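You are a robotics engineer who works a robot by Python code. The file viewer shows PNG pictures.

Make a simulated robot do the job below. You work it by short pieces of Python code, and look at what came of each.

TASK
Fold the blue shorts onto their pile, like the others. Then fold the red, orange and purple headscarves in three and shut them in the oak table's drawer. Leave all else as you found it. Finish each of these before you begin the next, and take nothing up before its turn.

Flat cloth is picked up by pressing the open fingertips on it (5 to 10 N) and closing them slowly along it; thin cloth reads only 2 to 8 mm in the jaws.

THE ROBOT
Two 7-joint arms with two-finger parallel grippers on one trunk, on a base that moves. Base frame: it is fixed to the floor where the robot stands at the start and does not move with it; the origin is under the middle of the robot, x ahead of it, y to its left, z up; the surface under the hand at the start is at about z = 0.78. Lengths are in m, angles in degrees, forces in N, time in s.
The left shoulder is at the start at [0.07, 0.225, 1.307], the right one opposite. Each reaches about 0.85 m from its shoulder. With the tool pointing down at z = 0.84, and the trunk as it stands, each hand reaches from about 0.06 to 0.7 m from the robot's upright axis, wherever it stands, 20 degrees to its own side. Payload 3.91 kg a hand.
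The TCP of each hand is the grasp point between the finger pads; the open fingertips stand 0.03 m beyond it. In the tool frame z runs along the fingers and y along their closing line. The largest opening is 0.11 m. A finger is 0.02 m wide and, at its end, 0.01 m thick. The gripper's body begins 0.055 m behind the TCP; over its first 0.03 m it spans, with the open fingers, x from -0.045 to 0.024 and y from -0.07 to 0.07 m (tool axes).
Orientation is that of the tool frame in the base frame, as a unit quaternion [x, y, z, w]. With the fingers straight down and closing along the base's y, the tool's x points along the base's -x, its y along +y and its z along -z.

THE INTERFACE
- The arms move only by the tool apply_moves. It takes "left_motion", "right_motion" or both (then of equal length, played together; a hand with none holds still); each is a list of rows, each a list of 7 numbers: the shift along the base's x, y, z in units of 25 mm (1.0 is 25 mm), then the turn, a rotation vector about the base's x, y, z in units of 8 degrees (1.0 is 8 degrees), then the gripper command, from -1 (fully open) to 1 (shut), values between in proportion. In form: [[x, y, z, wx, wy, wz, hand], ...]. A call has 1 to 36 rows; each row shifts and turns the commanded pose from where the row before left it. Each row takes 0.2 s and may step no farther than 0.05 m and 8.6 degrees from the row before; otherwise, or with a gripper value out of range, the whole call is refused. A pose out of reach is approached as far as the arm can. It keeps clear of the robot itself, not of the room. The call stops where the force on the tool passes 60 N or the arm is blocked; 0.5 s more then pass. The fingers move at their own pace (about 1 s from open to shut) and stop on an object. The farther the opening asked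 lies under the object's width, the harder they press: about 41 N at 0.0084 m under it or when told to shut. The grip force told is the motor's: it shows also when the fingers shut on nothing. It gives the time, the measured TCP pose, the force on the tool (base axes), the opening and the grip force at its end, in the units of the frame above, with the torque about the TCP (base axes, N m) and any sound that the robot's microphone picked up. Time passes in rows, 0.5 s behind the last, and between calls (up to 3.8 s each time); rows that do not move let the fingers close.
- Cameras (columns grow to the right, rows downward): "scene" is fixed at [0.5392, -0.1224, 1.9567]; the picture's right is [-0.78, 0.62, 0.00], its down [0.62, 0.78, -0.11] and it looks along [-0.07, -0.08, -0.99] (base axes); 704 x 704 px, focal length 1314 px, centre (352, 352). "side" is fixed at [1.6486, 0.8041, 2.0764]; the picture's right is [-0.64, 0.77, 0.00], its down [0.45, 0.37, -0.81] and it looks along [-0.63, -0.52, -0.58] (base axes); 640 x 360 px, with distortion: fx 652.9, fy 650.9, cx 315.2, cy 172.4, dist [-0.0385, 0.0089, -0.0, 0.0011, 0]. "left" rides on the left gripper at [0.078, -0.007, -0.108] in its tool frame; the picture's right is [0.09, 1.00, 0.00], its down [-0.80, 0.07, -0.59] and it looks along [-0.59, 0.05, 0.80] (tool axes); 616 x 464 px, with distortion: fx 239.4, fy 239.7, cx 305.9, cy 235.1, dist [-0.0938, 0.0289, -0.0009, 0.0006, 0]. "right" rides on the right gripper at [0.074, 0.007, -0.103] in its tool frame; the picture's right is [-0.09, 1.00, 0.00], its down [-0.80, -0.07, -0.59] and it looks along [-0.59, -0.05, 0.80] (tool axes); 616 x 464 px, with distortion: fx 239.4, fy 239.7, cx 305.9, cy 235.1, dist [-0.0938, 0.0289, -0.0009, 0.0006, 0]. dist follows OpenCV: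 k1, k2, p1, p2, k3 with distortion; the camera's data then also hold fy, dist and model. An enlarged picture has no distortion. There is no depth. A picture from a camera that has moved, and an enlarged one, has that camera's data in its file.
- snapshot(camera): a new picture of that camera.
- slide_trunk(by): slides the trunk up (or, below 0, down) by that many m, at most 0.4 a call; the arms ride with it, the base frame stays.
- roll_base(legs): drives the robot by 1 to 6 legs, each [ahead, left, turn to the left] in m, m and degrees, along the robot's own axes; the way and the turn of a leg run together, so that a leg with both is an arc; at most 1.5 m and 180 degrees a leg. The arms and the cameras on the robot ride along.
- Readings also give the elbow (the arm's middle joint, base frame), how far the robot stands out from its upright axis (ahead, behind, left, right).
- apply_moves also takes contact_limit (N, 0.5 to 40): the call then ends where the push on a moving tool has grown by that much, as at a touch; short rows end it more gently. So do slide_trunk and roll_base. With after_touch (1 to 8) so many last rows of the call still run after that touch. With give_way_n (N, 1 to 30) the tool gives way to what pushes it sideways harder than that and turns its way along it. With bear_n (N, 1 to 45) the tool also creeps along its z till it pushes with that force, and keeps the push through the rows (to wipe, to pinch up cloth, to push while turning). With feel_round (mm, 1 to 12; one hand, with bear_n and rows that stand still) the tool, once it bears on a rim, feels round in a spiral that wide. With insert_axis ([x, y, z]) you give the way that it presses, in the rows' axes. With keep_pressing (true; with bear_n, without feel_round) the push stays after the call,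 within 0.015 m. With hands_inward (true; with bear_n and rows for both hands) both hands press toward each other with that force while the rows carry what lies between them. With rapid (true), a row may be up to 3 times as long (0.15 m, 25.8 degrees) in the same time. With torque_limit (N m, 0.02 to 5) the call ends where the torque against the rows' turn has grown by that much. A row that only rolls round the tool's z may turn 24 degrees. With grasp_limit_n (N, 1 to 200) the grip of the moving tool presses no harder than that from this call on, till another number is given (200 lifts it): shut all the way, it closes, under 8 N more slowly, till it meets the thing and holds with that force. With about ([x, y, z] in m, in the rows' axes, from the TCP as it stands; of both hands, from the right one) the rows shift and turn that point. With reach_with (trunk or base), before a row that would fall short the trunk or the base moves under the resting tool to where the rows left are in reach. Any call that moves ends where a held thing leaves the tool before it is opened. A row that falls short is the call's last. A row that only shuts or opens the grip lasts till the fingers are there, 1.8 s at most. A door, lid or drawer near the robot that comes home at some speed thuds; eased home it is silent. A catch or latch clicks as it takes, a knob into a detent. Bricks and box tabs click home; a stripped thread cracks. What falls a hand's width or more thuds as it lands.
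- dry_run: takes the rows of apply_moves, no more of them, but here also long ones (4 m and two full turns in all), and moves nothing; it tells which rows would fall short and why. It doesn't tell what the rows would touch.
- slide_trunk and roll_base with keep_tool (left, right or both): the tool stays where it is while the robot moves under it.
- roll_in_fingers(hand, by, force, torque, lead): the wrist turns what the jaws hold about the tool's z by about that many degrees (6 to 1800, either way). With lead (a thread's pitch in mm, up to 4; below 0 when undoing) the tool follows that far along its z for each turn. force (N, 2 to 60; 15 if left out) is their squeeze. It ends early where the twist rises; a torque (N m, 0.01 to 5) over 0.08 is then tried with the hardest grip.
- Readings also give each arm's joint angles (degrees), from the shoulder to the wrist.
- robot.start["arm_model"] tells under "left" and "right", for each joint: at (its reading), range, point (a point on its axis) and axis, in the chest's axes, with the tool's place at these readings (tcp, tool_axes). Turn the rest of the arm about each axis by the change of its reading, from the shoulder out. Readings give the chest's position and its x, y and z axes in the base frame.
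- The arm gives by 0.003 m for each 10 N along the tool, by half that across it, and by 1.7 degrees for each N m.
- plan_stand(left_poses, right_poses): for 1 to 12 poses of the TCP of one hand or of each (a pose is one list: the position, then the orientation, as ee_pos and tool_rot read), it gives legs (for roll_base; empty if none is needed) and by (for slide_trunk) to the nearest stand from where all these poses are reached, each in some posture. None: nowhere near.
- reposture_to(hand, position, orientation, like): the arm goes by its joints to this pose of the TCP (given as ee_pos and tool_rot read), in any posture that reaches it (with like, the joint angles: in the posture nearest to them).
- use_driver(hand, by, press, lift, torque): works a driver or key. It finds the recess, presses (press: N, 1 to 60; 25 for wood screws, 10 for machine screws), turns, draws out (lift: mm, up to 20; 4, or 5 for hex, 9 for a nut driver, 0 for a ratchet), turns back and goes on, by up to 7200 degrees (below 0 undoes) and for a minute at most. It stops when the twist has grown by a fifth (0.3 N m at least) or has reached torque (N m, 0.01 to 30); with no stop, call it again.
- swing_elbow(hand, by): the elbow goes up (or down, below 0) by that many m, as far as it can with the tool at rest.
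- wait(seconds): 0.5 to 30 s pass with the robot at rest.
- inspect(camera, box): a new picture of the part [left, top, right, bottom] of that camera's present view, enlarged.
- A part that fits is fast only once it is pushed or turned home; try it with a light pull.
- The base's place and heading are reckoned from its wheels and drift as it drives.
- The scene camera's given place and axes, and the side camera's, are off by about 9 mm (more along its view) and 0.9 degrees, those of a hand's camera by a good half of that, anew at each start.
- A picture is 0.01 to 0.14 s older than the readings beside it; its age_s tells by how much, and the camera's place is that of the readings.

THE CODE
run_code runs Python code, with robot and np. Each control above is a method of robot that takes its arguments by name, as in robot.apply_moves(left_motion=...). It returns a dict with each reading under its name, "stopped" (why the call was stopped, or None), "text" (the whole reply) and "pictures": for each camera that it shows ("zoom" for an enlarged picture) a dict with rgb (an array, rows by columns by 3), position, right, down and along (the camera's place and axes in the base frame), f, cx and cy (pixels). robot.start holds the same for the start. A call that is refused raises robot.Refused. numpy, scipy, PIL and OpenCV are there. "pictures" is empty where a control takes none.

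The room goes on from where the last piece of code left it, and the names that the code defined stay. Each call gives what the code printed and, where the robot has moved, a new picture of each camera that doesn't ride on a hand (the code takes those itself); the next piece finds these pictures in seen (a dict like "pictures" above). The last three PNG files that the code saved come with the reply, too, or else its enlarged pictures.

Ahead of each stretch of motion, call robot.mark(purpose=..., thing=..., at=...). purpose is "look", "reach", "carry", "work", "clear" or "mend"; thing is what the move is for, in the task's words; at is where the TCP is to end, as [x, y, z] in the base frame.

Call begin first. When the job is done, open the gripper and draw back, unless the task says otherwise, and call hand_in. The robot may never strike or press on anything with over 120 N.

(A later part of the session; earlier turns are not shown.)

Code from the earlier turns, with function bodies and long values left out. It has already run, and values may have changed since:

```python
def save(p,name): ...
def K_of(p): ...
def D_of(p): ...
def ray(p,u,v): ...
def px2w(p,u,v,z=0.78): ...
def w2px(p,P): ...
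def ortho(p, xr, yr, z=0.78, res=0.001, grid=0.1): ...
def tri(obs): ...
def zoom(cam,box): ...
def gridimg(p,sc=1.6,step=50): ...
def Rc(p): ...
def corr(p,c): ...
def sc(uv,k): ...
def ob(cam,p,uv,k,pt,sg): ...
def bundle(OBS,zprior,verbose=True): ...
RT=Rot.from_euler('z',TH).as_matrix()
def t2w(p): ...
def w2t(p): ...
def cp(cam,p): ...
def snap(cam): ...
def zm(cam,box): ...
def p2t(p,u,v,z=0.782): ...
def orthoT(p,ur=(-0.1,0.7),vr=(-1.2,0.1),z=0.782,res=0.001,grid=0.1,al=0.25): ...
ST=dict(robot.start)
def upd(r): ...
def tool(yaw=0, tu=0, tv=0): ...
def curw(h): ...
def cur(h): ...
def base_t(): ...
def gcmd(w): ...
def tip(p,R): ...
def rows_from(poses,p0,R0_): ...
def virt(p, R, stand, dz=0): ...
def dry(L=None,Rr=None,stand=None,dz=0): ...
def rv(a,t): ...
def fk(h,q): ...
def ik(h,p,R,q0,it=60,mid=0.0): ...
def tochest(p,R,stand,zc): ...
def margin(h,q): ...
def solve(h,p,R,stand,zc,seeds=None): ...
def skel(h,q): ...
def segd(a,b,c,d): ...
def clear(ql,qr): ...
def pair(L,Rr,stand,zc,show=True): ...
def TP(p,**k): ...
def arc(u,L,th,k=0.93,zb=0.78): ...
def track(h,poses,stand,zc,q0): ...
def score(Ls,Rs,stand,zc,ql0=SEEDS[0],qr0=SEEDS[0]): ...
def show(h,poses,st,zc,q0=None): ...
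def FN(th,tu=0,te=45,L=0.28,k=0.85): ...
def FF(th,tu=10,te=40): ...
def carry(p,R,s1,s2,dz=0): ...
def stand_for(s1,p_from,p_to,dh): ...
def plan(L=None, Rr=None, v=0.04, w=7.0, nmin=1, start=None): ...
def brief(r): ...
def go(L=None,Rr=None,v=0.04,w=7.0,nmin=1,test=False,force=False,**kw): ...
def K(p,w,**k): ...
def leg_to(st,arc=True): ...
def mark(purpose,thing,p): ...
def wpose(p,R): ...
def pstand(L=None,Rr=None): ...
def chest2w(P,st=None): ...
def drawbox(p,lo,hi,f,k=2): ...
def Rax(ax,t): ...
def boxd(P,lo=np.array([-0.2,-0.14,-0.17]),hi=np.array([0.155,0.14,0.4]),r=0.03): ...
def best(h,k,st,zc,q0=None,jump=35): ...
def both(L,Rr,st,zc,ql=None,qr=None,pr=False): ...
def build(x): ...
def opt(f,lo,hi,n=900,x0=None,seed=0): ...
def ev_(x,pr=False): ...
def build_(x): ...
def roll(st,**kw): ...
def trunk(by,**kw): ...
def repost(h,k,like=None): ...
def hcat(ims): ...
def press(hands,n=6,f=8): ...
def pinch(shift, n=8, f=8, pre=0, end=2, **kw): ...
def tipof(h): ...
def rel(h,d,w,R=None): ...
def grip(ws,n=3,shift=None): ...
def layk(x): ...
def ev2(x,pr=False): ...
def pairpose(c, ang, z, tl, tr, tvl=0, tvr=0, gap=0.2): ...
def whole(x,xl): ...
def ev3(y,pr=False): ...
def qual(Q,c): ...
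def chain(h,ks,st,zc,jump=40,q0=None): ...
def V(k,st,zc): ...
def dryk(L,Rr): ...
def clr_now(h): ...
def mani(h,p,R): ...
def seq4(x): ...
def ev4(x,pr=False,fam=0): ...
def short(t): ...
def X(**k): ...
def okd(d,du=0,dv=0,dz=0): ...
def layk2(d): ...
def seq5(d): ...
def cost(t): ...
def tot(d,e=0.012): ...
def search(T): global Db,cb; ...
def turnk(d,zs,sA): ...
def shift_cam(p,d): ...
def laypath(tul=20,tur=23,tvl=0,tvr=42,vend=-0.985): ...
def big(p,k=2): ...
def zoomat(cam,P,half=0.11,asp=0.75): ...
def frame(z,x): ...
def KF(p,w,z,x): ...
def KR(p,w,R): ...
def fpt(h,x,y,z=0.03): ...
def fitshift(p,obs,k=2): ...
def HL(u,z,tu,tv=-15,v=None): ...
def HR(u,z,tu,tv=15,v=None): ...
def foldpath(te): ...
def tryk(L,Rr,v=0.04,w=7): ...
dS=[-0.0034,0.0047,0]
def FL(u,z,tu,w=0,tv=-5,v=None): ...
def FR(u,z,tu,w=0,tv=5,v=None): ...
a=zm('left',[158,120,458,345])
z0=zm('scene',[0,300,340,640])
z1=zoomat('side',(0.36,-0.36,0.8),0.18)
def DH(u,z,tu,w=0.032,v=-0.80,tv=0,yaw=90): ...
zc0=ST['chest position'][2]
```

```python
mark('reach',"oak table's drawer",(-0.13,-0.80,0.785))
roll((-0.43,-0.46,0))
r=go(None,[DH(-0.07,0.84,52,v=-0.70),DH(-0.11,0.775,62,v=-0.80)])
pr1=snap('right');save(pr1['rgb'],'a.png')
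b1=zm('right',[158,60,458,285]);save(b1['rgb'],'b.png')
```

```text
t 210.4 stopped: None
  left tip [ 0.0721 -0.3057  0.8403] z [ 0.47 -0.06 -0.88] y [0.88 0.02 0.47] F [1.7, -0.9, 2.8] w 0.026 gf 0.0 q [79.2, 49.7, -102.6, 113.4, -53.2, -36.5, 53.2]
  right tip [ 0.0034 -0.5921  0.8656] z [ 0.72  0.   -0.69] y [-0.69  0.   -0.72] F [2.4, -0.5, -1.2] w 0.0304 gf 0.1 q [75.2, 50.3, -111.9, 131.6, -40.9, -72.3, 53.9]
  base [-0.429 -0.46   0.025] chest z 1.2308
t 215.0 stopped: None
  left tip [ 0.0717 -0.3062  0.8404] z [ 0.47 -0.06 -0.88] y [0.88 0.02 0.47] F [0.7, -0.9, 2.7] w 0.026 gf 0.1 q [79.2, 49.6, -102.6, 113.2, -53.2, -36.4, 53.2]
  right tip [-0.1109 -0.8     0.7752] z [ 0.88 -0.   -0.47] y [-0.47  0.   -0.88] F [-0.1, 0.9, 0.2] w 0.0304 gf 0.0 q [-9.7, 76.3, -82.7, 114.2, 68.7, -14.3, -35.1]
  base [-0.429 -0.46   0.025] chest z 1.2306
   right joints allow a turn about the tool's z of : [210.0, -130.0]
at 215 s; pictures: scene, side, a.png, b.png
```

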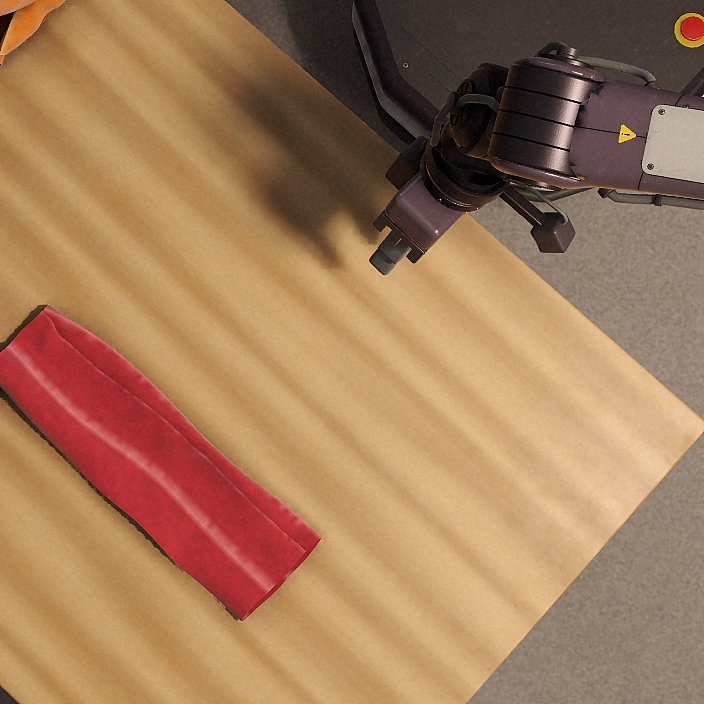

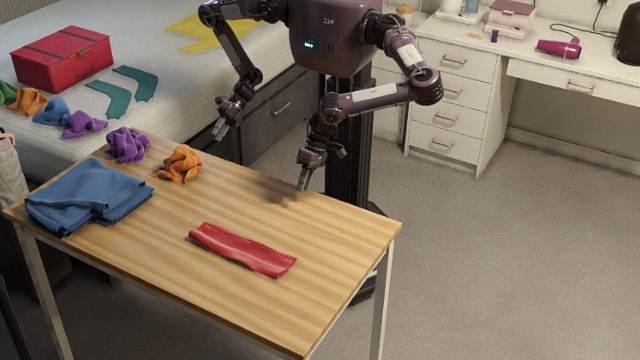

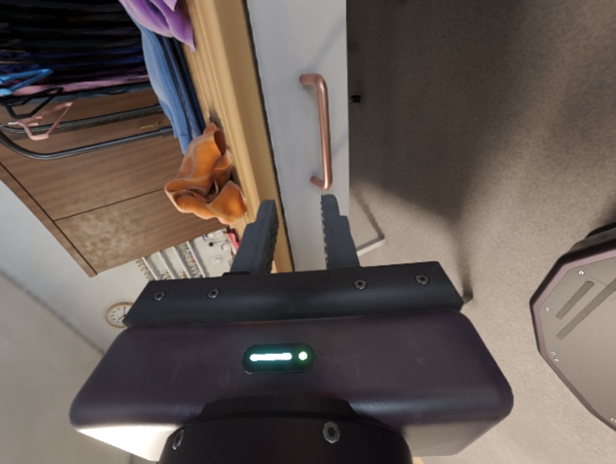

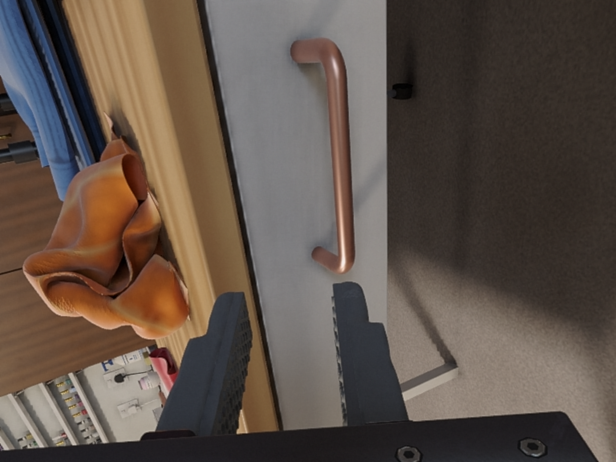

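```python
def p2u(p,x,y,u):
    o=w2t(np.array(p['position']));d=RT.T@ray(p,x,y);return o+d*(u-o[0])/d[0]
print('cam',w2t(np.array(b1['position'])).round(4))
for uu in (-0.04,-0.033,-0.025,-0.015):
    print(uu,'bar',p2u(b1,336,70,uu).round(4),p2u(b1,346,255,uu).round(4))
for uu in (-0.005,0,0.005,0.015):
    print(uu,'posts',p2u(b1,298,52,uu).round(4),p2u(b1,318,254,uu).round(4),'front top',p2u(b1,226,100,uu).round(4),p2u(b1,270,380,uu).round(4),'bottom',p2u(b1,387,50,uu).round(4),p2u(b1,387,280,uu).round(4),'top edge',p2u(b1,160,100,uu).round(4),p2u(b1,217,100,uu).round(4))
```

```text
cam [-0.2442 -0.8841  0.8336]
-0.04 bar [-0.04   -0.8662  0.7101] [-0.04   -0.7793  0.7095]
-0.033 bar [-0.033  -0.8656  0.7059] [-0.033  -0.7757  0.7053]
-0.025 bar [-0.025  -0.8649  0.701 ] [-0.025  -0.7716  0.7004]
-0.015 bar [-0.015 -0.864  0.695] [-0.015  -0.7664  0.6944]
-0.005 posts [-0.005  -0.8731  0.7099] [-0.005  -0.7679  0.7085] front top [-0.005  -0.8584  0.7507] [-0.005  -0.6883  0.7543] bottom [-0.005  -0.8683  0.6569] [-0.005  -0.7329  0.6556] top edge [-0.005  -0.8628  0.7815] [-0.005  -0.859   0.7551]
0 posts [ 0.     -0.8729  0.7074] [ 0.     -0.7654  0.7059] front top [-0.     -0.8578  0.7489] [-0.     -0.6842  0.7526] bottom [ 0.     -0.868   0.6532] [ 0.     -0.7298  0.6519] top edge [ 0.     -0.8623  0.7804] [ 0.     -0.8585  0.7534]
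0.005 posts [ 0.005  -0.8726  0.7048] [ 0.005  -0.763   0.7033] front top [ 0.005  -0.8573  0.7472] [ 0.005  -0.6801  0.7509] bottom [ 0.005  -0.8676  0.6495] [ 0.005  -0.7266  0.6482] top edge [ 0.005  -0.8619  0.7793] [ 0.005  -0.8579  0.7518]
0.015 posts [ 0.015  -0.8722  0.6996] [ 0.015  -0.7582  0.6981] front top [ 0.015  -0.8562  0.7437] [ 0.015  -0.6719  0.7476] bottom [ 0.015  -0.867   0.6421] [ 0.015  -0.7203  0.6408] top edge [ 0.015  -0.861   0.7771] [ 0.015  -0.8569  0.7485]
at 215 s; pictures: none, as the robot has not moved
```

```python
mark('reach',"oak table's drawer",(-0.046,-0.819,0.712))
r=go(None,[DH(-0.07,0.727,65,v=-0.817),DH(-0.0185,0.699,65,v=-0.819)],v=0.022)
b2=zm('right',[208,110,408,260]);save(b2['rgb'],'b.png')
```

```text
t 217.1 stopped: None
  left tip [ 0.0716 -0.3064  0.8405] z [ 0.47 -0.06 -0.88] y [0.88 0.02 0.47] F [0.6, -0.9, 2.7] w 0.026 gf 0.1 q [79.2, 49.6, -102.6, 113.3, -53.1, -36.5, 53.2]
  right tip [-0.0176 -0.8195  0.6995] z [ 0.91  0.   -0.42] y [-0.42 -0.   -0.91] F [0.8, -0.5, 0.5] w 0.0304 gf 0.2 q [1.4, 62.4, -78.7, 89.4, 55.2, -11.6, -24.7]
  base [-0.429 -0.46   0.025] chest z 1.2308
   right joints allow a turn about the tool's z of : [270.0, -150.0]
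at 217 s; pictures: scene, side, b.png
```

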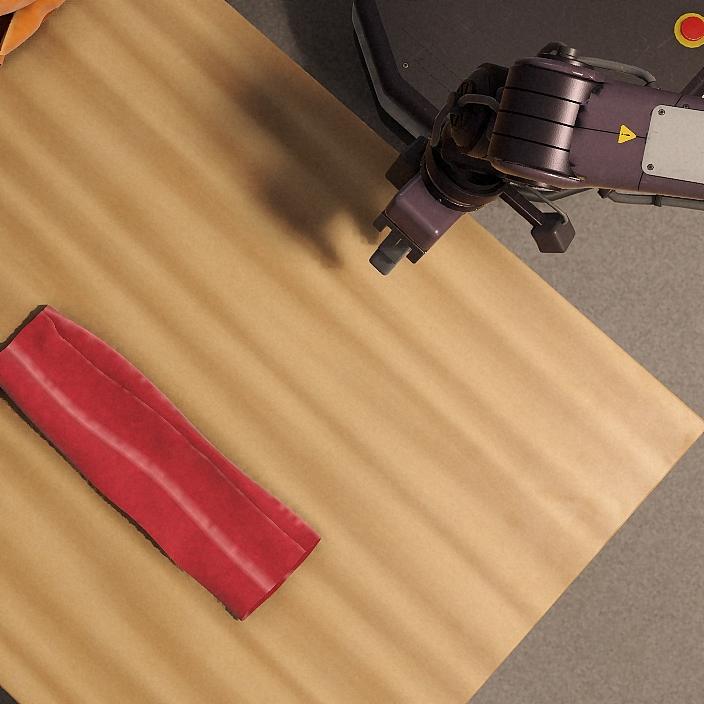

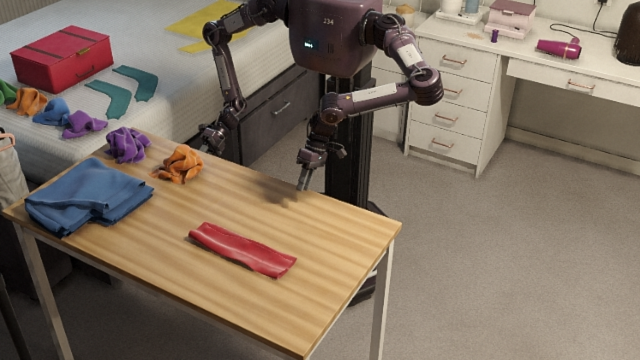

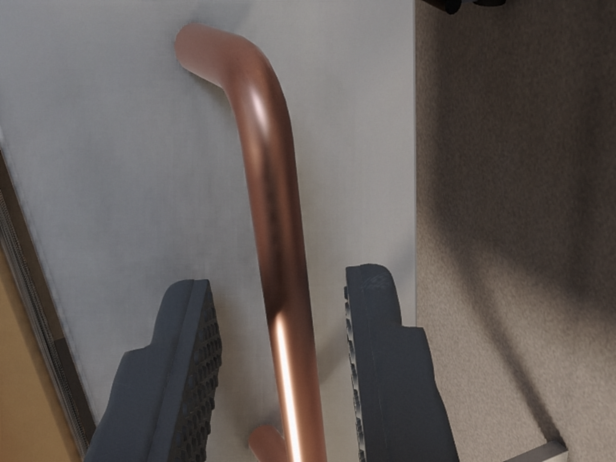

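```python
for o in ([(b1,298,52),(b2,195,48)],[(b1,318,254),(b2,265,440)],[(b1,334,58),(b2,256,75)]):
    X,e=tri(o);print(w2t(X).round(4),e)
mark('work',"oak table's drawer",(-0.226,-0.819,0.712))
r=grip({'right':0.0},n=1)
h0=tipof('right').copy()
if ST['right_width']>0.004:
    r=go(None,[rel('right',[-0.18,0,0],0.0)],v=0.02,give_way_n=8)
pr2=snap('right');save(pr2['rgb'],'a.png')
save(snap('left')['rgb'],'b.png')
```

```text
[ 0.0093 -0.8731  0.7031] [array([-1. , -1.4]), array([2.7, 3. ])]
[ 0.0072 -0.7621  0.7024] [array([-0.3, -0.2]), array([0.8, 0.3])]
[-0.0181 -0.8707  0.6991] [array([-2.9, -3.3]), array([7.5, 7.5])]
t 217.9 stopped: None
  left tip [ 0.0717 -0.3068  0.8405] z [ 0.47 -0.06 -0.88] y [0.88 0.02 0.47] F [0.4, -0.9, 2.4] w 0.026 gf 0.0 q [79.2, 49.6, -102.6, 113.3, -53.2, -36.5, 53.2]
  right tip [-0.0191 -0.8198  0.6971] z [ 0.9   0.   -0.43] y [-0.43 -0.01 -0.9 ] F [-1.2, -0.6, 0.3] w 0.0096 gf 41.6 q [1.3, 62.4, -78.8, 89.3, 55.0, -11.7, -24.8]
  base [-0.429 -0.46   0.025] chest z 1.2307
   left_mean force : [0.54, -0.89, 2.57]
   right_mean force : [0.05, -0.61, 0.15]
   right joints allow a turn about the tool's z of : [270.0, -150.0]
t 220.5 stopped: None
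  left tip [ 0.0718 -0.307   0.8405] z [ 0.47 -0.06 -0.88] y [0.88 0.02 0.47] F [1.6, -1.2, 2.9] w 0.026 gf 0.0 q [79.2, 49.7, -102.6, 113.3, -53.0, -36.4, 53.1]
  right tip [-0.1964 -0.8218  0.6971] z [ 0.91  0.   -0.42] y [-0.42 -0.01 -0.91] F [5.2, -3.8, -5.8] w 0.0096 gf 40.7 q [-18.7, 61.0, -84.6, 88.8, 79.3, -3.0, -28.1]
  base [-0.429 -0.461  0.025] chest z 1.2308
   right joints allow a turn about the tool's z of : [200.0, -140.0]
at 221 s; pictures: scene, side, a.png, b.png
```

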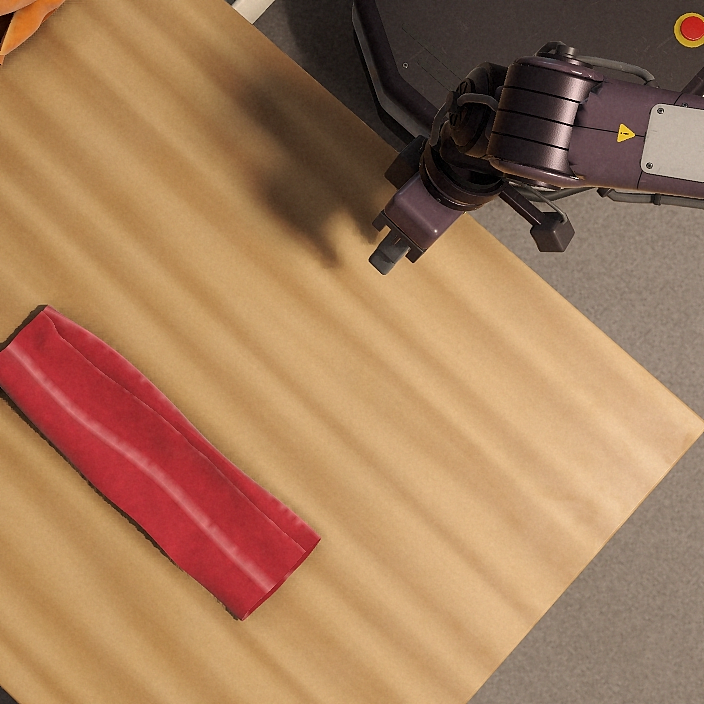

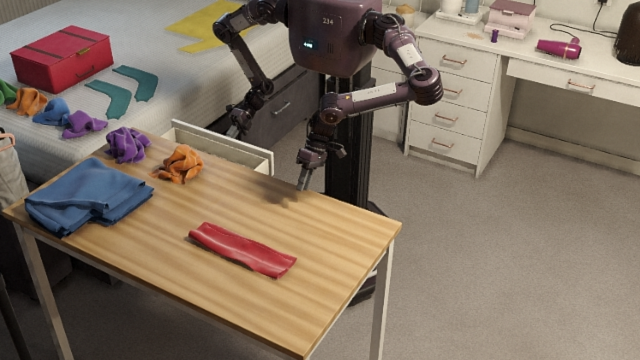

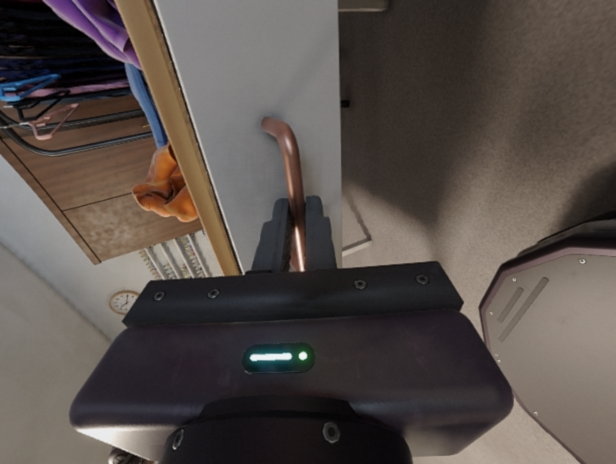

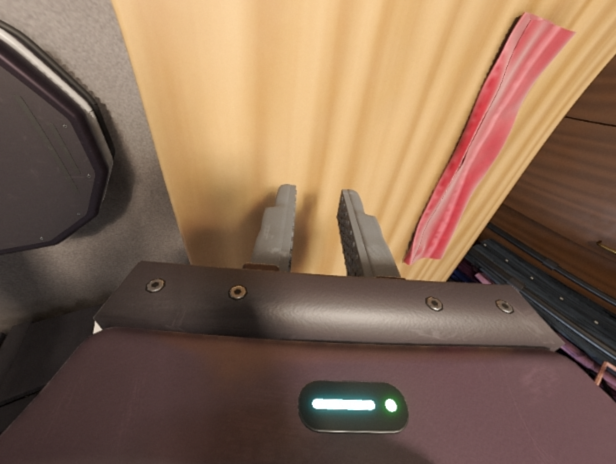

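```python
mark('work',"oak table's drawer",(-0.39,-0.822,0.71))
print(tryk(None,[rel('right',[-0.17,-0.001,0],0.0)],v=0.02))
r=go(None,[rel('right',[-0.17,-0.001,0],0.0)],v=0.02,contact_limit=12)
z1=zoomat('side',(-0.15,-0.8,0.72),0.33);save(z1['rgb'],'a.png')
```

```text
every row is in reach
t 227.6 stopped: stopped in row 10 (right hand): the force on the tool changed by as much as was asked; the commanded pose now lies on the row's line, as far along as the tool got
  left tip [ 0.0718 -0.3068  0.8402] z [ 0.47 -0.06 -0.88] y [0.88 0.02 0.47] F [1.5, -1.2, 2.2] w 0.026 gf 0.2 q [79.1, 49.5, -102.6, 112.9, -53.0, -36.3, 53.0]
  right tip [-0.3431 -0.8235  0.6971] z [ 0.91  0.   -0.42] y [-0.42 -0.01 -0.91] F [1.0, -2.5, -0.9] w 0.0096 gf 40.6 q [-54.7, 45.3, -50.6, 77.8, 77.9, 23.6, -28.3]
  base [-0.43  -0.46   0.025] chest z 1.2311
   right joints allow a turn about the tool's z of : [210.0, -140.0]
   stopped in row 10 (right hand) : the force on the tool changed by as much as was asked; the commanded pose now lies on the row's line, as far along as the tool got
at 228 s; pictures: scene, side, a.png
```

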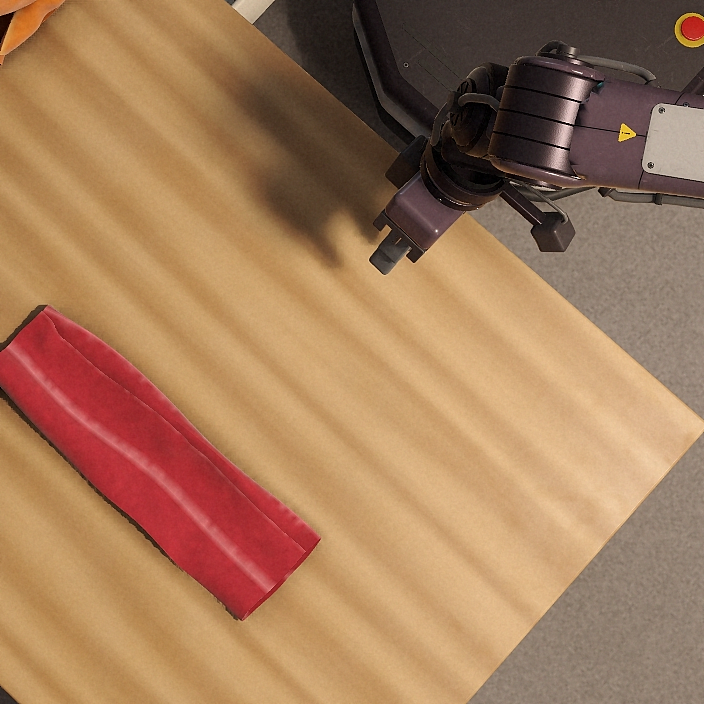

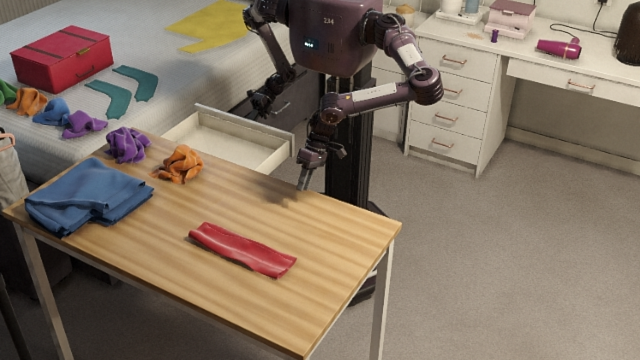

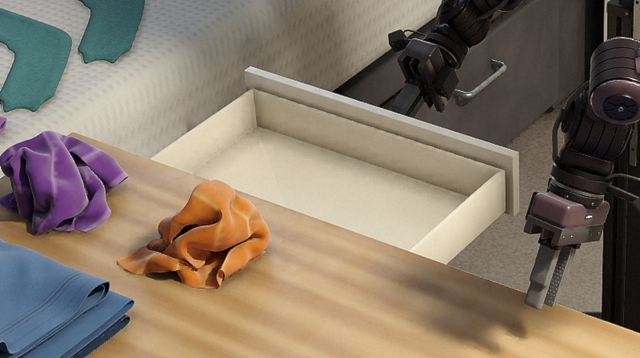

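```python
q=shift_cam(z1,dS)
print('table edge check',p2t(q,640,331,0.78).round(4),p2t(q,300,212,0.78).round(4),p2t(q,73,133,0.78).round(4))
for uu in (-0.31,-0.30,-0.29):
    print(uu,'front back-top L/R',p2u(q,512,157,uu).round(3),p2u(q,245,72,uu).round(3),'front back-bottom',p2u(q,512,216,uu).round(3))
    print('   inner top L/R',p2u(q,497,170,uu+0.012).round(3),p2u(q,254,90,uu+0.012).round(3),'inner floor R',p2u(q,257,127,uu+0.012).round(3),'floor L',p2u(q,470,197,uu+0.012).round(3))
for zz in (0.72,0.73,0.74):
    print(zz,'L wall top',p2t(q,497,172,zz).round(3),p2t(q,412,247,zz).round(3),'R wall top',p2t(q,252,90,zz).round(3),p2t(q,155,158,zz).round(3))
psn=shift_cam(snap('scene'),dS)
for zz in (0.72,0.735): print('scene wall',p2t(psn,252,21,zz).round(4),p2t(psn,272,1,zz).round(4),p2t(psn,236,9,zz).round(4))
save(zm('scene',[190,0,310,70])['rgb'],'a.png')
```

```text
table edge check [-0.009  -0.2195  0.78  ] [-0.0076 -0.7176  0.78  ] [-0.0057 -1.1052  0.78  ]
-0.31 front back-top L/R [-0.31  -0.582  0.743] [-0.31  -1.052  0.743] front back-bottom [-0.31  -0.584  0.643]
   inner top L/R [-0.298 -0.6    0.723] [-0.298 -1.028  0.725] inner floor R [-0.298 -1.03   0.66 ] floor L [-0.298 -0.647  0.661]
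-0.3 front back-top L/R [-0.3   -0.576  0.751] [-0.3   -1.043  0.751] front back-bottom [-0.3   -0.578  0.651]
   inner top L/R [-0.288 -0.593  0.73 ] [-0.288 -1.019  0.733] inner floor R [-0.288 -1.021  0.668] floor L [-0.288 -0.64   0.669]
-0.29 front back-top L/R [-0.29  -0.57   0.758] [-0.29  -1.034  0.758] front back-bottom [-0.29  -0.571  0.659]
   inner top L/R [-0.278 -0.587  0.738] [-0.278 -1.01   0.74 ] inner floor R [-0.278 -1.013  0.676] floor L [-0.278 -0.633  0.677]
0.72 L wall top [-0.297 -0.599  0.72 ] [-0.085 -0.599  0.72 ] R wall top [-0.303 -1.037  0.72 ] [-0.083 -1.035  0.72 ]
0.73 L wall top [-0.284 -0.591  0.73 ] [-0.074 -0.591  0.73 ] R wall top [-0.29  -1.025  0.73 ] [-0.071 -1.023  0.73 ]
0.74 L wall top [-0.271 -0.582  0.74 ] [-0.062 -0.582  0.74 ] R wall top [-0.277 -1.013  0.74 ] [-0.059 -1.012  0.74 ]
scene wall [-0.0247 -0.576   0.72  ] [-0.0528 -0.5749  0.72  ] [-0.0233 -0.5959  0.72  ]
scene wall [-0.0215 -0.5714  0.735 ] [-0.0493 -0.5703  0.735 ] [-0.0201 -0.5911  0.735 ]
at 228 s; pictures: a.png
```

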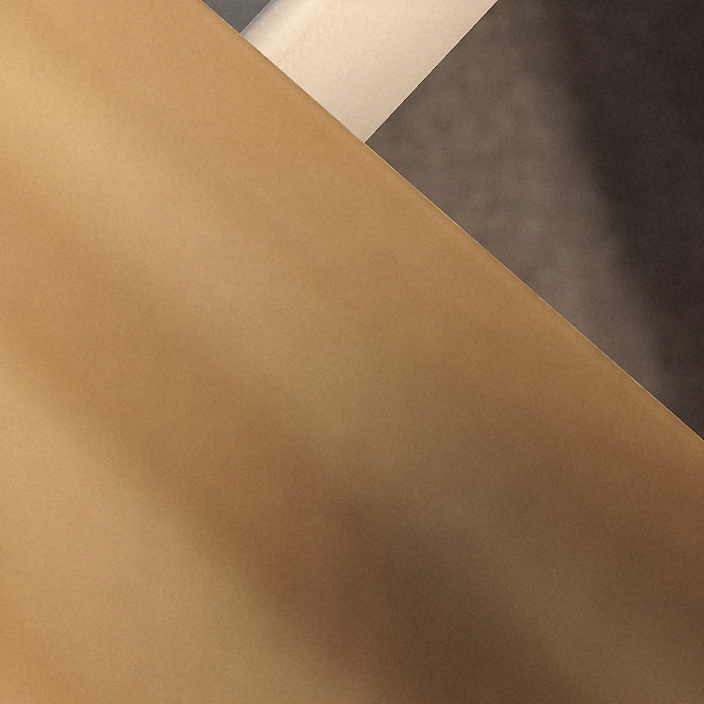

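```python
def SH(u,v,z,w,tu=0,tv=0): return K([u,v,z],w,yaw=0,tu=tu,tv=tv)
t0=tipof('right');R0c=cur('right')[1]
Rk=[KR(t0+[-0.002,0,0],0.03,R0c),KR(t0-0.035*R0c[:,2],0.034,R0c),K([-0.37,-0.82,0.79],0.04,yaw=85,tu=52),K([-0.2,-0.76,0.86],0.05,yaw=55,tu=32),K([-0.03,-0.65,0.87],0.055,yaw=25,tu=15),SH(0.10,-0.581,0.86,0.055,tu=5)]
tl=tipof('left');Rl=cur('left')[1]
Lk=[KR(tl,0.026,Rl),KR(tl,0.026,Rl),K([0.075,-0.31,0.845],0.03,yaw=-80,tu=25),K([0.08,-0.32,0.85],0.04,yaw=-52,tu=18),K([0.09,-0.33,0.855],0.05,yaw=-25,tu=11),SH(0.10,-0.339,0.86,0.055,tu=5)]
print(tryk(Lk,Rk,v=0.045,w=8))
st1=(-0.18,-0.355,0);zc0=ST['chest position'][2]
st2=(-0.55,-0.81,0)
Lv=[V(SH(0.35,-0.234,0.78,0.055),st1,zc0),V(SH(0.35,-0.257,0.78,0),st1,zc0),V(SH(0.3,-0.257,0.9,0,tu=10),st1,zc0),V(SH(-0.1,-0.712,0.75,0,tu=20),st2,zc0),V(SH(-0.03,-0.712,0.67,0,tu=25),st2,zc0)]
Rv=[V(SH(0.35,-0.476,0.78,0.055),st1,zc0),V(SH(0.35,-0.453,0.78,0),st1,zc0),V(SH(0.3,-0.453,0.9,0,tu=10),st1,zc0),V(SH(-0.1,-0.908,0.75,0,tu=20),st2,zc0),V(SH(-0.03,-0.908,0.67,0,tu=25),st2,zc0)]
print(dryk(Lk+Lv,Rk+Rv))
print(len(plan(Lk,Rk,0.045,8)['left']))
```

```text
right hand would fall short: row 4, 9, 10, 11, 12, 13, 14, 15 (row 4: joint 1, 5 at its end (1 is at the shoulder); short by 0.034 m and 6.0 degrees; another posture of the arm reaches the last pose; with reach_with the robot looks for a place from which the rows are in reach)
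right hand would fall short: row 3, 4, 5, 6, 7, 8, 9, 10 (row 3: joint 1, 5 at its end (1 is at the shoulder); short by 0.023 m and 3.0 degrees; another posture of the arm reaches the last pose; with reach_with the robot looks for a place from which the rows are in reach)
18
at 228 s; pictures: scene, side
```

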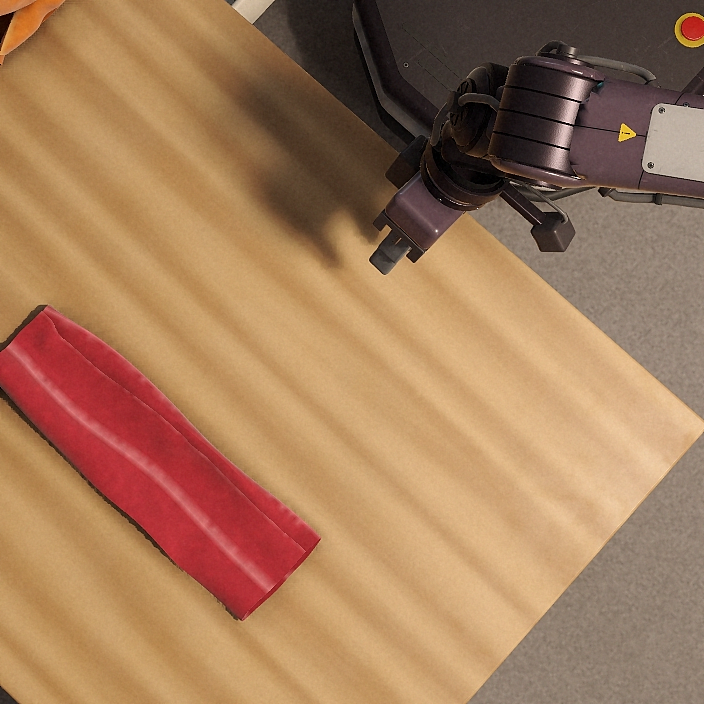

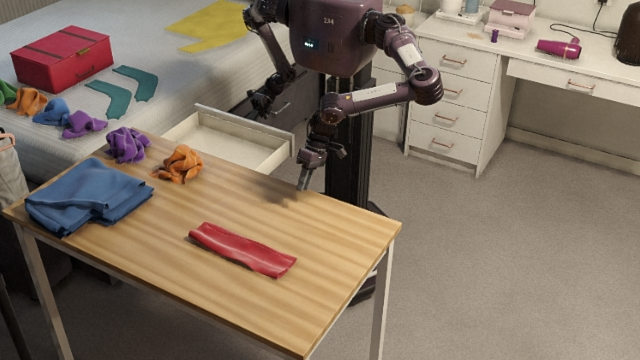

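```python
import itertools
res=[]
for (tu1,yaw1,v1),(u2,v2,z2,tu2,yaw2) in itertools.product([(40,90,-0.823),(30,90,-0.823),(30,90,-0.85),(35,110,-0.83)],[(-0.25,-0.82,0.80,15,80),(-0.25,-0.85,0.80,5,90),(-0.2,-0.8,0.80,20,60)]):
    Rk=[KR(t0+[-0.002,0,0],0.03,R0c),K(t0-0.02*R0c[:,2],0.034,yaw=90,tu=60),K([-0.36,v1,0.775],0.04,yaw=yaw1,tu=tu1),K([u2,v2,z2],0.05,yaw=yaw2,tu=tu2),K([-0.05,-0.68,0.86],0.055,yaw=30,tu=8),SH(0.10,-0.581,0.86,0.055,tu=5)]
    t=tryk(None,Rk,v=0.045,w=8)
    print((tu1,yaw1,v1),(u2,v2,z2,tu2,yaw2),t[:170])
```

```text
(40, 90, -0.823) (-0.25, -0.82, 0.8, 15, 80) right hand would fall short: row 18, 19, 20 (row 18: joint 1, 2 at its end (1 is at the shoulder); short by 0.029 m and 5.0 degrees; another posture of the arm reaches th
(40, 90, -0.823) (-0.25, -0.85, 0.8, 5, 90) right hand would fall short: row 20, 21, 22 (row 20: joint 1, 2 at its end (1 is at the shoulder); short by 0.027 m and 4.0 degrees; another posture of the arm reaches th
(40, 90, -0.823) (-0.2, -0.8, 0.8, 20, 60) right hand would fall short: row 17, 18, 19 (row 17: joint 1, 2 at its end (1 is at the shoulder); short by 0.029 m and 5.0 degrees; another posture of the arm reaches th
(30, 90, -0.823) (-0.25, -0.82, 0.8, 15, 80) right hand would fall short: row 20, 21, 22 (row 20: joint 1, 2 at its end (1 is at the shoulder); short by 0.033 m and 5.0 degrees; another posture of the arm reaches th
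(30, 90, -0.823) (-0.25, -0.85, 0.8, 5, 90) right hand would fall short: row 20, 21, 22 (row 20: joint 1, 2 at its end (1 is at the shoulder); short by 0.026 m and 4.0 degrees; another posture of the arm reaches th
(30, 90, -0.823) (-0.2, -0.8, 0.8, 20, 60) right hand would fall short: row 18, 19, 20 (row 18: joint 1, 2 at its end (1 is at the shoulder); short by 0.03 m and 5.0 degrees; another posture of the arm reaches the
(30, 90, -0.85) (-0.25, -0.82, 0.8, 15, 80) every row is in reach
(30, 90, -0.85) (-0.25, -0.85, 0.8, 5, 90) right hand would fall short: row 20, 21, 22 (row 20: joint 1, 2 at its end (1 is at the shoulder); short by 0.026 m and 4.0 degrees; another posture of the arm reaches th
(30, 90, -0.85) (-0.2, -0.8, 0.8, 20, 60) right hand would fall short: row 19, 20, 21 (row 19: joint 1, 2 at its end (1 is at the shoulder); short by 0.034 m and 5.0 degrees; another posture of the arm reaches th
(35, 110, -0.83) (-0.25, -0.82, 0.8, 15, 80) right hand would fall short: row 21, 22, 23 (row 21: joint 1, 2 at its end (1 is at the shoulder); short by 0.029 m and 5.0 degrees; another posture of the arm reaches th
(35, 110, -0.83) (-0.25, -0.85, 0.8, 5, 90) right hand would fall short: row 22, 23, 24 (row 22: joint 1, 2 at its end (1 is at the shoulder); short by 0.027 m and 4.0 degrees; another posture of the arm reaches th
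(35, 110, -0.83) (-0.2, -0.8, 0.8, 20, 60) every row is in reach
at 228 s; pictures: scene, side
```

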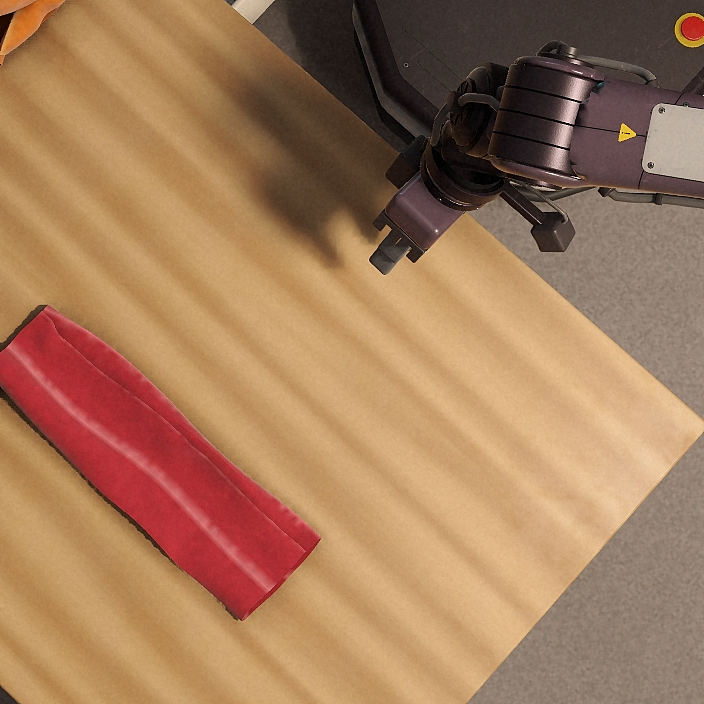

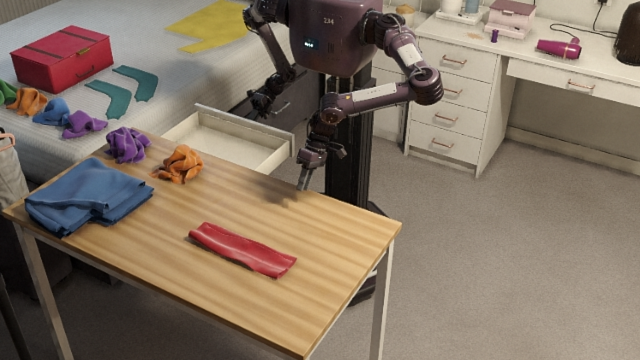

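```python
Rk=[KR(t0+[-0.001,0,0],0.032,R0c),KR(t0+[-0.003,0,0.001],0.032,R0c),K(t0-0.022*R0c[:,2],0.034,yaw=90,tu=60),K([-0.362,-0.825,0.775],0.04,yaw=90,tu=35),K([-0.22,-0.82,0.80],0.05,yaw=70,tu=18)]
Lk=[KR(tl,0.026,Rl),KR(tl,0.026,Rl),K([0.075,-0.31,0.845],0.03,yaw=-82,tu=26),K([0.085,-0.322,0.852],0.045,yaw=-45,tu=16),SH(0.10,-0.339,0.86,0.055,tu=5)]
print(tryk(Lk,Rk,v=0.035,w=7))
out=plan(Lk,Rk,0.035,7)
for p,R,w in out['right'][:7]: print((p+0.03*R[:,2]).round(4),round(w,4))
for tail in ([K([-0.05,-0.72,0.83],0.055,yaw=35,tu=10),SH(0.10,-0.581,0.85,0.055,tu=5)],[K([-0.02,-0.70,0.82],0.055,yaw=35,tu=15),SH(0.12,-0.581,0.84,0.055,tu=10)],[K([-0.05,-0.72,0.83],0.055,yaw=35,tu=15,tv=-15),SH(0.12,-0.581,0.84,0.055,tu=10)]):
    print(tryk(None,Rk+tail,v=0.035,w=7)[:200])
```

```text
every row is in reach
[-0.345  -0.8235  0.6975] 0.032
[-0.3594 -0.8235  0.703 ] 0.0333
[-0.3636 -0.8236  0.7117] 0.0346
[-0.3642 -0.8238  0.7236] 0.0356
[-0.3643 -0.8241  0.7375] 0.0366
[-0.364  -0.8245  0.7515] 0.0376
[-0.3634 -0.8248  0.7639] 0.0386
right hand would fall short: row 21, 22, 23, 24 (row 21: joint 1, 2 at its end (1 is at the shoulder); short by 0.017 m and 3.0 degrees; another posture of the arm reaches the last pose; with reach_wi
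right hand would fall short: row 21, 22, 23, 24, 25 (row 21: joint 1, 2 at its end (1 is at the shoulder); short by 0.007 m and 1.0 degrees; another posture of the arm reaches the last pose; with reac
right hand would fall short: row 19, 20, 21, 22, 23, 24, 25 (row 19: joint 1, 2 at its end (1 is at the shoulder); short by 0.032 m and 6.0 degrees; another posture of the arm reaches the last pose; w
at 228 s; pictures: scene, side
```

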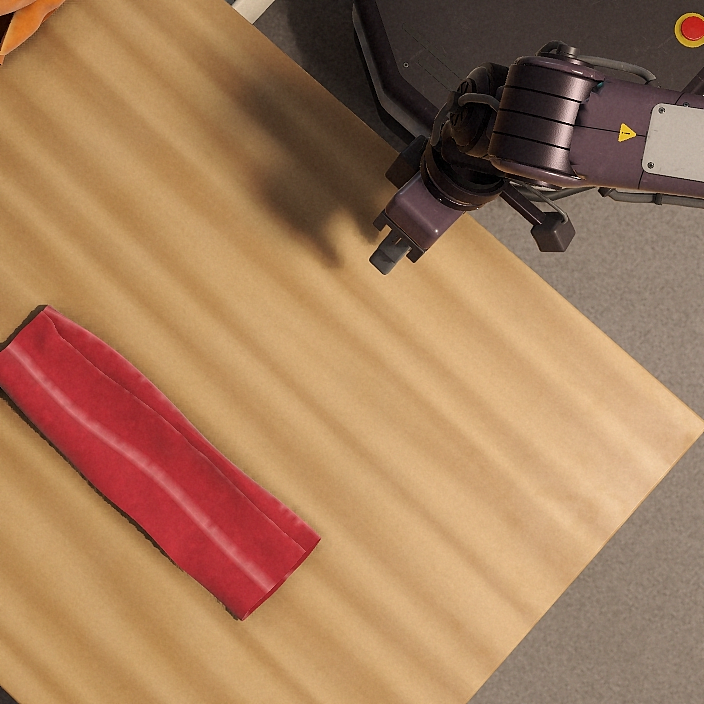

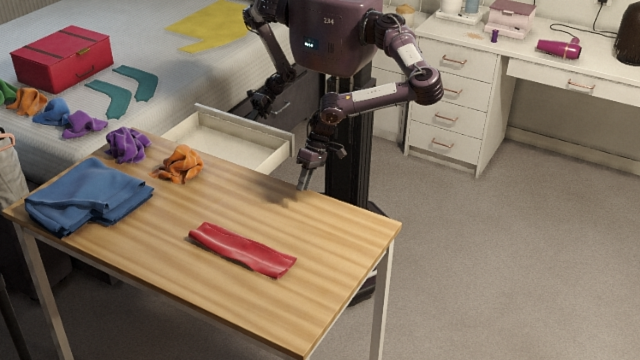

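```python
mark('clear',"oak table's drawer",(-0.23,-0.82,0.83))
grip({'right':0.03},n=1)
t0=tipof('right')
r=go(Lk[2:],Rk[2:],v=0.035,w=7)
pr3=snap('right');save(pr3['rgb'],'a.png')
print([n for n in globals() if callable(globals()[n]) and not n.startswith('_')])
```

```text
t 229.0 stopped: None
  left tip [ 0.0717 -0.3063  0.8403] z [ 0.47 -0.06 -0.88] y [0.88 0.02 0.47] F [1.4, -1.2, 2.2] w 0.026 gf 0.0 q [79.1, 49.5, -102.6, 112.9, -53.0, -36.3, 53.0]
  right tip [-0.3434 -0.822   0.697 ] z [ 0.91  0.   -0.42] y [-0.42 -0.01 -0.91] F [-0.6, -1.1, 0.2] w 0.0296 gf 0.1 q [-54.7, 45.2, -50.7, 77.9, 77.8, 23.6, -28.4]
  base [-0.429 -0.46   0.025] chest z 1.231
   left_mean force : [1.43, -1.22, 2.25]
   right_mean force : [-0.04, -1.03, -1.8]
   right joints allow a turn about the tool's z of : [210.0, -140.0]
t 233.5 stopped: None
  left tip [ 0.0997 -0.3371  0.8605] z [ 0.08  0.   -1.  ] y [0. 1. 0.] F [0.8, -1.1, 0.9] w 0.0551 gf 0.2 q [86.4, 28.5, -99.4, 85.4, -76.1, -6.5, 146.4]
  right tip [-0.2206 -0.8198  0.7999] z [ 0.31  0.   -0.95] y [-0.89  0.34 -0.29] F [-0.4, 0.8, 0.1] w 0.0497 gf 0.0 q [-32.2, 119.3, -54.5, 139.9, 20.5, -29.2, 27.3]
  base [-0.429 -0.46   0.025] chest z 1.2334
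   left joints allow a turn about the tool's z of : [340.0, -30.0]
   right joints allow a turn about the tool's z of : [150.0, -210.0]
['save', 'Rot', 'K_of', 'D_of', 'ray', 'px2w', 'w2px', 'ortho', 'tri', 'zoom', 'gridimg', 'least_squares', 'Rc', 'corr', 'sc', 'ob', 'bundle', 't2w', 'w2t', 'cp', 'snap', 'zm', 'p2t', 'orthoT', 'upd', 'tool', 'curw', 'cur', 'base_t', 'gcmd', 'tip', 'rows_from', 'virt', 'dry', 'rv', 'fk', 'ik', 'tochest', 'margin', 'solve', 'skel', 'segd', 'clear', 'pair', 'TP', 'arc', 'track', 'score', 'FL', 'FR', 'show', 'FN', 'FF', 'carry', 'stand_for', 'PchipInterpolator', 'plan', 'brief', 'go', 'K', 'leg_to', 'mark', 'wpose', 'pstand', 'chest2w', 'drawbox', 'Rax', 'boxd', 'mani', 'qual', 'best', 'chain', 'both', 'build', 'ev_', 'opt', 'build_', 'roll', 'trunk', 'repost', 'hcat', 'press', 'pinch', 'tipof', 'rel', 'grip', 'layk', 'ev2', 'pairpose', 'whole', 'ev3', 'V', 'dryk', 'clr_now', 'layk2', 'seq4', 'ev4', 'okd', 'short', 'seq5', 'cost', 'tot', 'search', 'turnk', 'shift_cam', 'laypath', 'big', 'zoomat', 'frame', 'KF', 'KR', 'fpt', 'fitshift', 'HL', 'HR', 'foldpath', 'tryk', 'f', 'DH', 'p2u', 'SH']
at 233 s; pictures: scene, side, a.png
```

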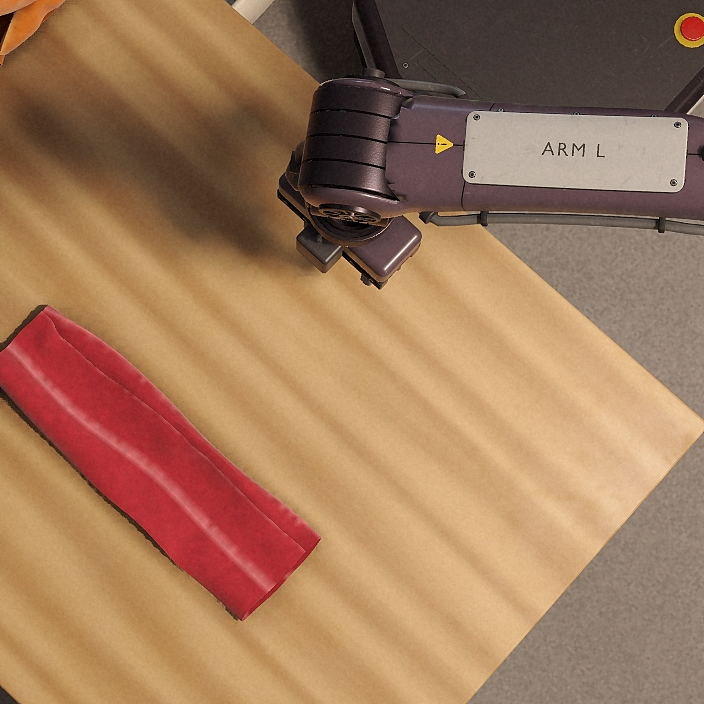

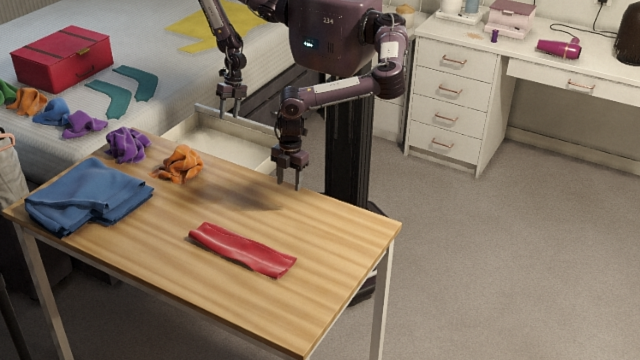

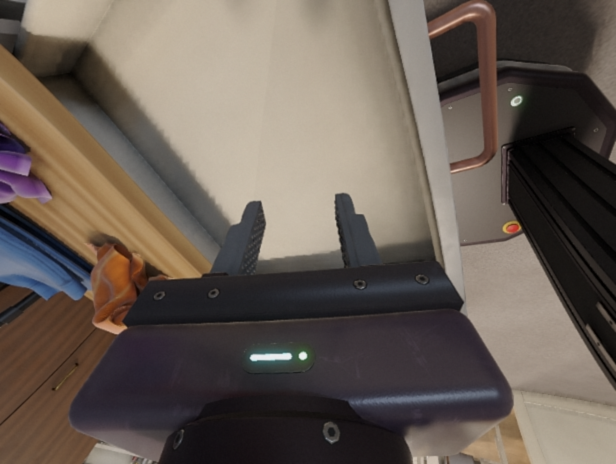

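```python
for zz in (0.66,0.668):
    print(zz,'back floor',p2t(pr3,75,72,zz).round(3),p2t(pr3,150,163,zz).round(3),p2t(pr3,218,243,zz).round(3),'front floor',p2t(pr3,378,10,zz).round(3),p2t(pr3,425,215,zz).round(3),'right floor',p2t(pr3,105,15,zz).round(3))
print('back wall top',p2t(pr3,42,82,0.732).round(3),p2t(pr3,150,215,0.732).round(3),'table edge',p2t(pr3,0,62,0.78).round(3),p2t(pr3,170,268,0.78).round(3))
```

```text
0.66 back floor [ 0.08  -1.028  0.66 ] [ 0.084 -0.888  0.66 ] [ 0.083 -0.704  0.66 ] front floor [-0.291 -0.905  0.66 ] [-0.291 -0.687  0.66 ] right floor [-0.03  -1.033  0.66 ]
0.668 back floor [ 0.069 -1.024  0.668] [ 0.072 -0.889  0.668] [ 0.071 -0.71   0.668] front floor [-0.291 -0.905  0.668] [-0.292 -0.693  0.668] right floor [-0.038 -1.029  0.668]
back wall top [ 0.033 -1.007  0.732] [ 0.066 -0.831  0.732] table edge [-0.028 -1.001  0.78 ] [ 0.043 -0.762  0.78 ]
at 233 s; pictures: none, as the robot has not moved
```

```python
def simj(h,k,like,n=11):
    st=tuple(base_t());zc=ST['chest position'][2]
    q0=np.radians(ST[h+'_joint angles']);Q,pts,c=mani(h,*tochest(k[0],k[1],st,zc))
    i=np.linalg.norm(Q-np.radians(like),axis=1).argmin();q1=Q[i];print('to',np.degrees(q1).round())
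    for a in np.linspace(0,1,n):
        x,R,P,A=fk(h,q0+(q1-q0)*a);print(round(a,1),'tip',w2t(chest2w(x+0.03*R[:,2])).round(3),'z',R[:,2].round(2),'elbow',w2t(chest2w(P[3])).round(2))
    return np.degrees(q1)
kR=SH(0.10,-0.581,0.87,0.055,tu=5)
q1=simj('right',kR,[86,28,-99,85,-76,-6,146])
q2=simj('right',kR,[60,40,-70,90,-60,-20,110])
```

```text
to [  88.   28. -100.   86.  -76.   -5.  147.]
0.0 tip [-0.224 -0.818  0.802] z [ 0.32 -0.   -0.95] elbow [-0.28 -0.95  1.34]
0.1 tip [-0.207 -0.821  0.778] z [ 0.32  0.02 -0.95] elbow [-0.32 -0.97  1.31]
0.2 tip [-0.187 -0.806  0.752] z [ 0.32  0.08 -0.94] elbow [-0.34 -0.98  1.27]
0.3 tip [-0.161 -0.776  0.729] z [ 0.3   0.16 -0.94] elbow [-0.35 -0.98  1.23]
0.4 tip [-0.128 -0.735  0.713] z [ 0.27  0.25 -0.93] elbow [-0.34 -0.98  1.18]
0.5 tip [-0.092 -0.689  0.708] z [ 0.22  0.32 -0.92] elbow [-0.31 -0.97  1.15]
0.6 tip [-0.055 -0.645  0.716] z [ 0.16  0.36 -0.92] elbow [-0.26 -0.95  1.12]
0.7 tip [-0.017 -0.609  0.735] z [ 0.1   0.36 -0.93] elbow [-0.21 -0.92  1.12]
0.8 tip [ 0.022 -0.586  0.766] z [ 0.06  0.29 -0.95] elbow [-0.16 -0.89  1.14]
0.9 tip [ 0.061 -0.576  0.81 ] z [ 0.05  0.17 -0.98] elbow [-0.12 -0.85  1.17]
1.0 tip [ 0.1   -0.578  0.87 ] z [ 0.09 -0.   -1.  ] elbow [-0.09 -0.81  1.22]
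to [ 80.  29. -88.  84. -83. -12. 144.]
0.0 tip [-0.224 -0.818  0.802] z [ 0.32 -0.   -0.95] elbow [-0.28 -0.95  1.34]
0.1 tip [-0.206 -0.824  0.777] z [ 0.32  0.01 -0.95] elbow [-0.32 -0.97  1.31]
0.2 tip [-0.185 -0.815  0.751] z [ 0.31  0.05 -0.95] elbow [-0.34 -0.98  1.27]
0.3 tip [-0.157 -0.792  0.727] z [ 0.29  0.11 -0.95] elbow [-0.35 -0.98  1.23]
0.4 tip [-0.124 -0.758  0.711] z [ 0.26  0.18 -0.95] elbow [-0.34 -0.98  1.18]
0.5 tip [-0.086 -0.717  0.705] z [ 0.22  0.24 -0.95] elbow [-0.31 -0.97  1.14]
0.6 tip [-0.046 -0.676  0.712] z [ 0.18  0.28 -0.95] elbow [-0.27 -0.95  1.12]
0.7 tip [-0.006 -0.638  0.731] z [ 0.12  0.28 -0.95] elbow [-0.22 -0.92  1.11]
0.8 tip [ 0.032 -0.608  0.764] z [ 0.09  0.23 -0.97] elbow [-0.17 -0.89  1.12]
0.9 tip [ 0.068 -0.588  0.81 ] z [ 0.07  0.14 -0.99] elbow [-0.13 -0.85  1.15]
1.0 tip [ 0.1   -0.578  0.87 ] z [ 0.09 -0.   -1.  ] elbow [-0.09 -0.81  1.19]
at 233 s; pictures: none, as the robot has not moved
```

```python
st=tuple(base_t());zc=ST['chest position'][2]
def showm(h,k,step=1):
    Q,pts,c=mani(h,*tochest(k[0],k[1],st,zc));o=np.argsort(Q[:,1])
    for i in o[::step]:
        x,R,P,A=fk(h,Q[i]);print(np.degrees(Q[i]).round(),'elbow',w2t(chest2w(P[3])).round(2),'c',round(float(c[i]),3))
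showm('right',cur('right'),3)
print()
showm('right',K([-0.05,-0.78,0.84],0.055,yaw=45,tu=15),4)
```

```text
[-45.  -3.  51. 136. -84. -47. -20.] elbow [-0.56 -0.69  1.01] c 0.021
[ 85.   3. 133. 136.  79. -45.  56.] elbow [-0.06 -0.72  1.19] c 0.034
[-60.  12.  43. 137. -66. -40. -14.] elbow [-0.6  -0.76  1.07] c 0.044
[101.  21. 139. 138.  60. -38.  48.] elbow [-0.09 -0.8   1.27] c 0.059
[116.  39. 141. 139.  43. -33.  40.] elbow [-0.15 -0.88  1.32] c 0.08
[135.  54. 134. 139.  27. -30.  32.] elbow [-0.23 -0.94  1.34] c 0.096
[ 11. 112. -86. 140.   3. -28.  20.] elbow [-0.37 -0.97  1.33] c 0.106
[  58.  117. -121.  140.  -12.  -28.   12.] elbow [-0.46 -0.96  1.29] c 0.103
[-45. 126. -46. 139.  27. -30.  32.] elbow [-0.23 -0.94  1.34] c 0.096
[  85.  130. -137.  139.  -28.  -30.    4.] elbow [-0.54 -0.92  1.24] c 0.092
[-64. 141. -39. 139.  43. -33.  40.] elbow [-0.15 -0.88  1.32] c 0.08

[114. -22. 142. 128.  44. -19. 132.] elbow [-0.1  -0.58  1.34] c -0.008
[-14. -15.  24. 129.  -5. -97. -68.] elbow [-0.41 -0.62  0.95] c -0.014
[-17.  -4.  13. 129.  27. -98. -84.] elbow [-0.43 -0.67  0.94] c 0.014
[ -16.    7.    4.  127.   51. -100.  -96.] elbow [-0.42 -0.72  0.94] c 0.031
[ -12.   23.   -7.  124.   81. -107. -108.] elbow [-0.4  -0.8   0.96] c 0.055
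[  3.  77. -21. 125. -70. -29.  76.] elbow [-0.33 -0.97  1.16] c 0.107
[-49. 106.  19. 127. -47. -20.  86.] elbow [-0.28 -0.97  1.28] c 0.106
[-42. 128.   1. 129. -27. -15.  96.] elbow [-0.22 -0.92  1.36] c 0.09
at 233 s; pictures: none, as the robot has not moved
```

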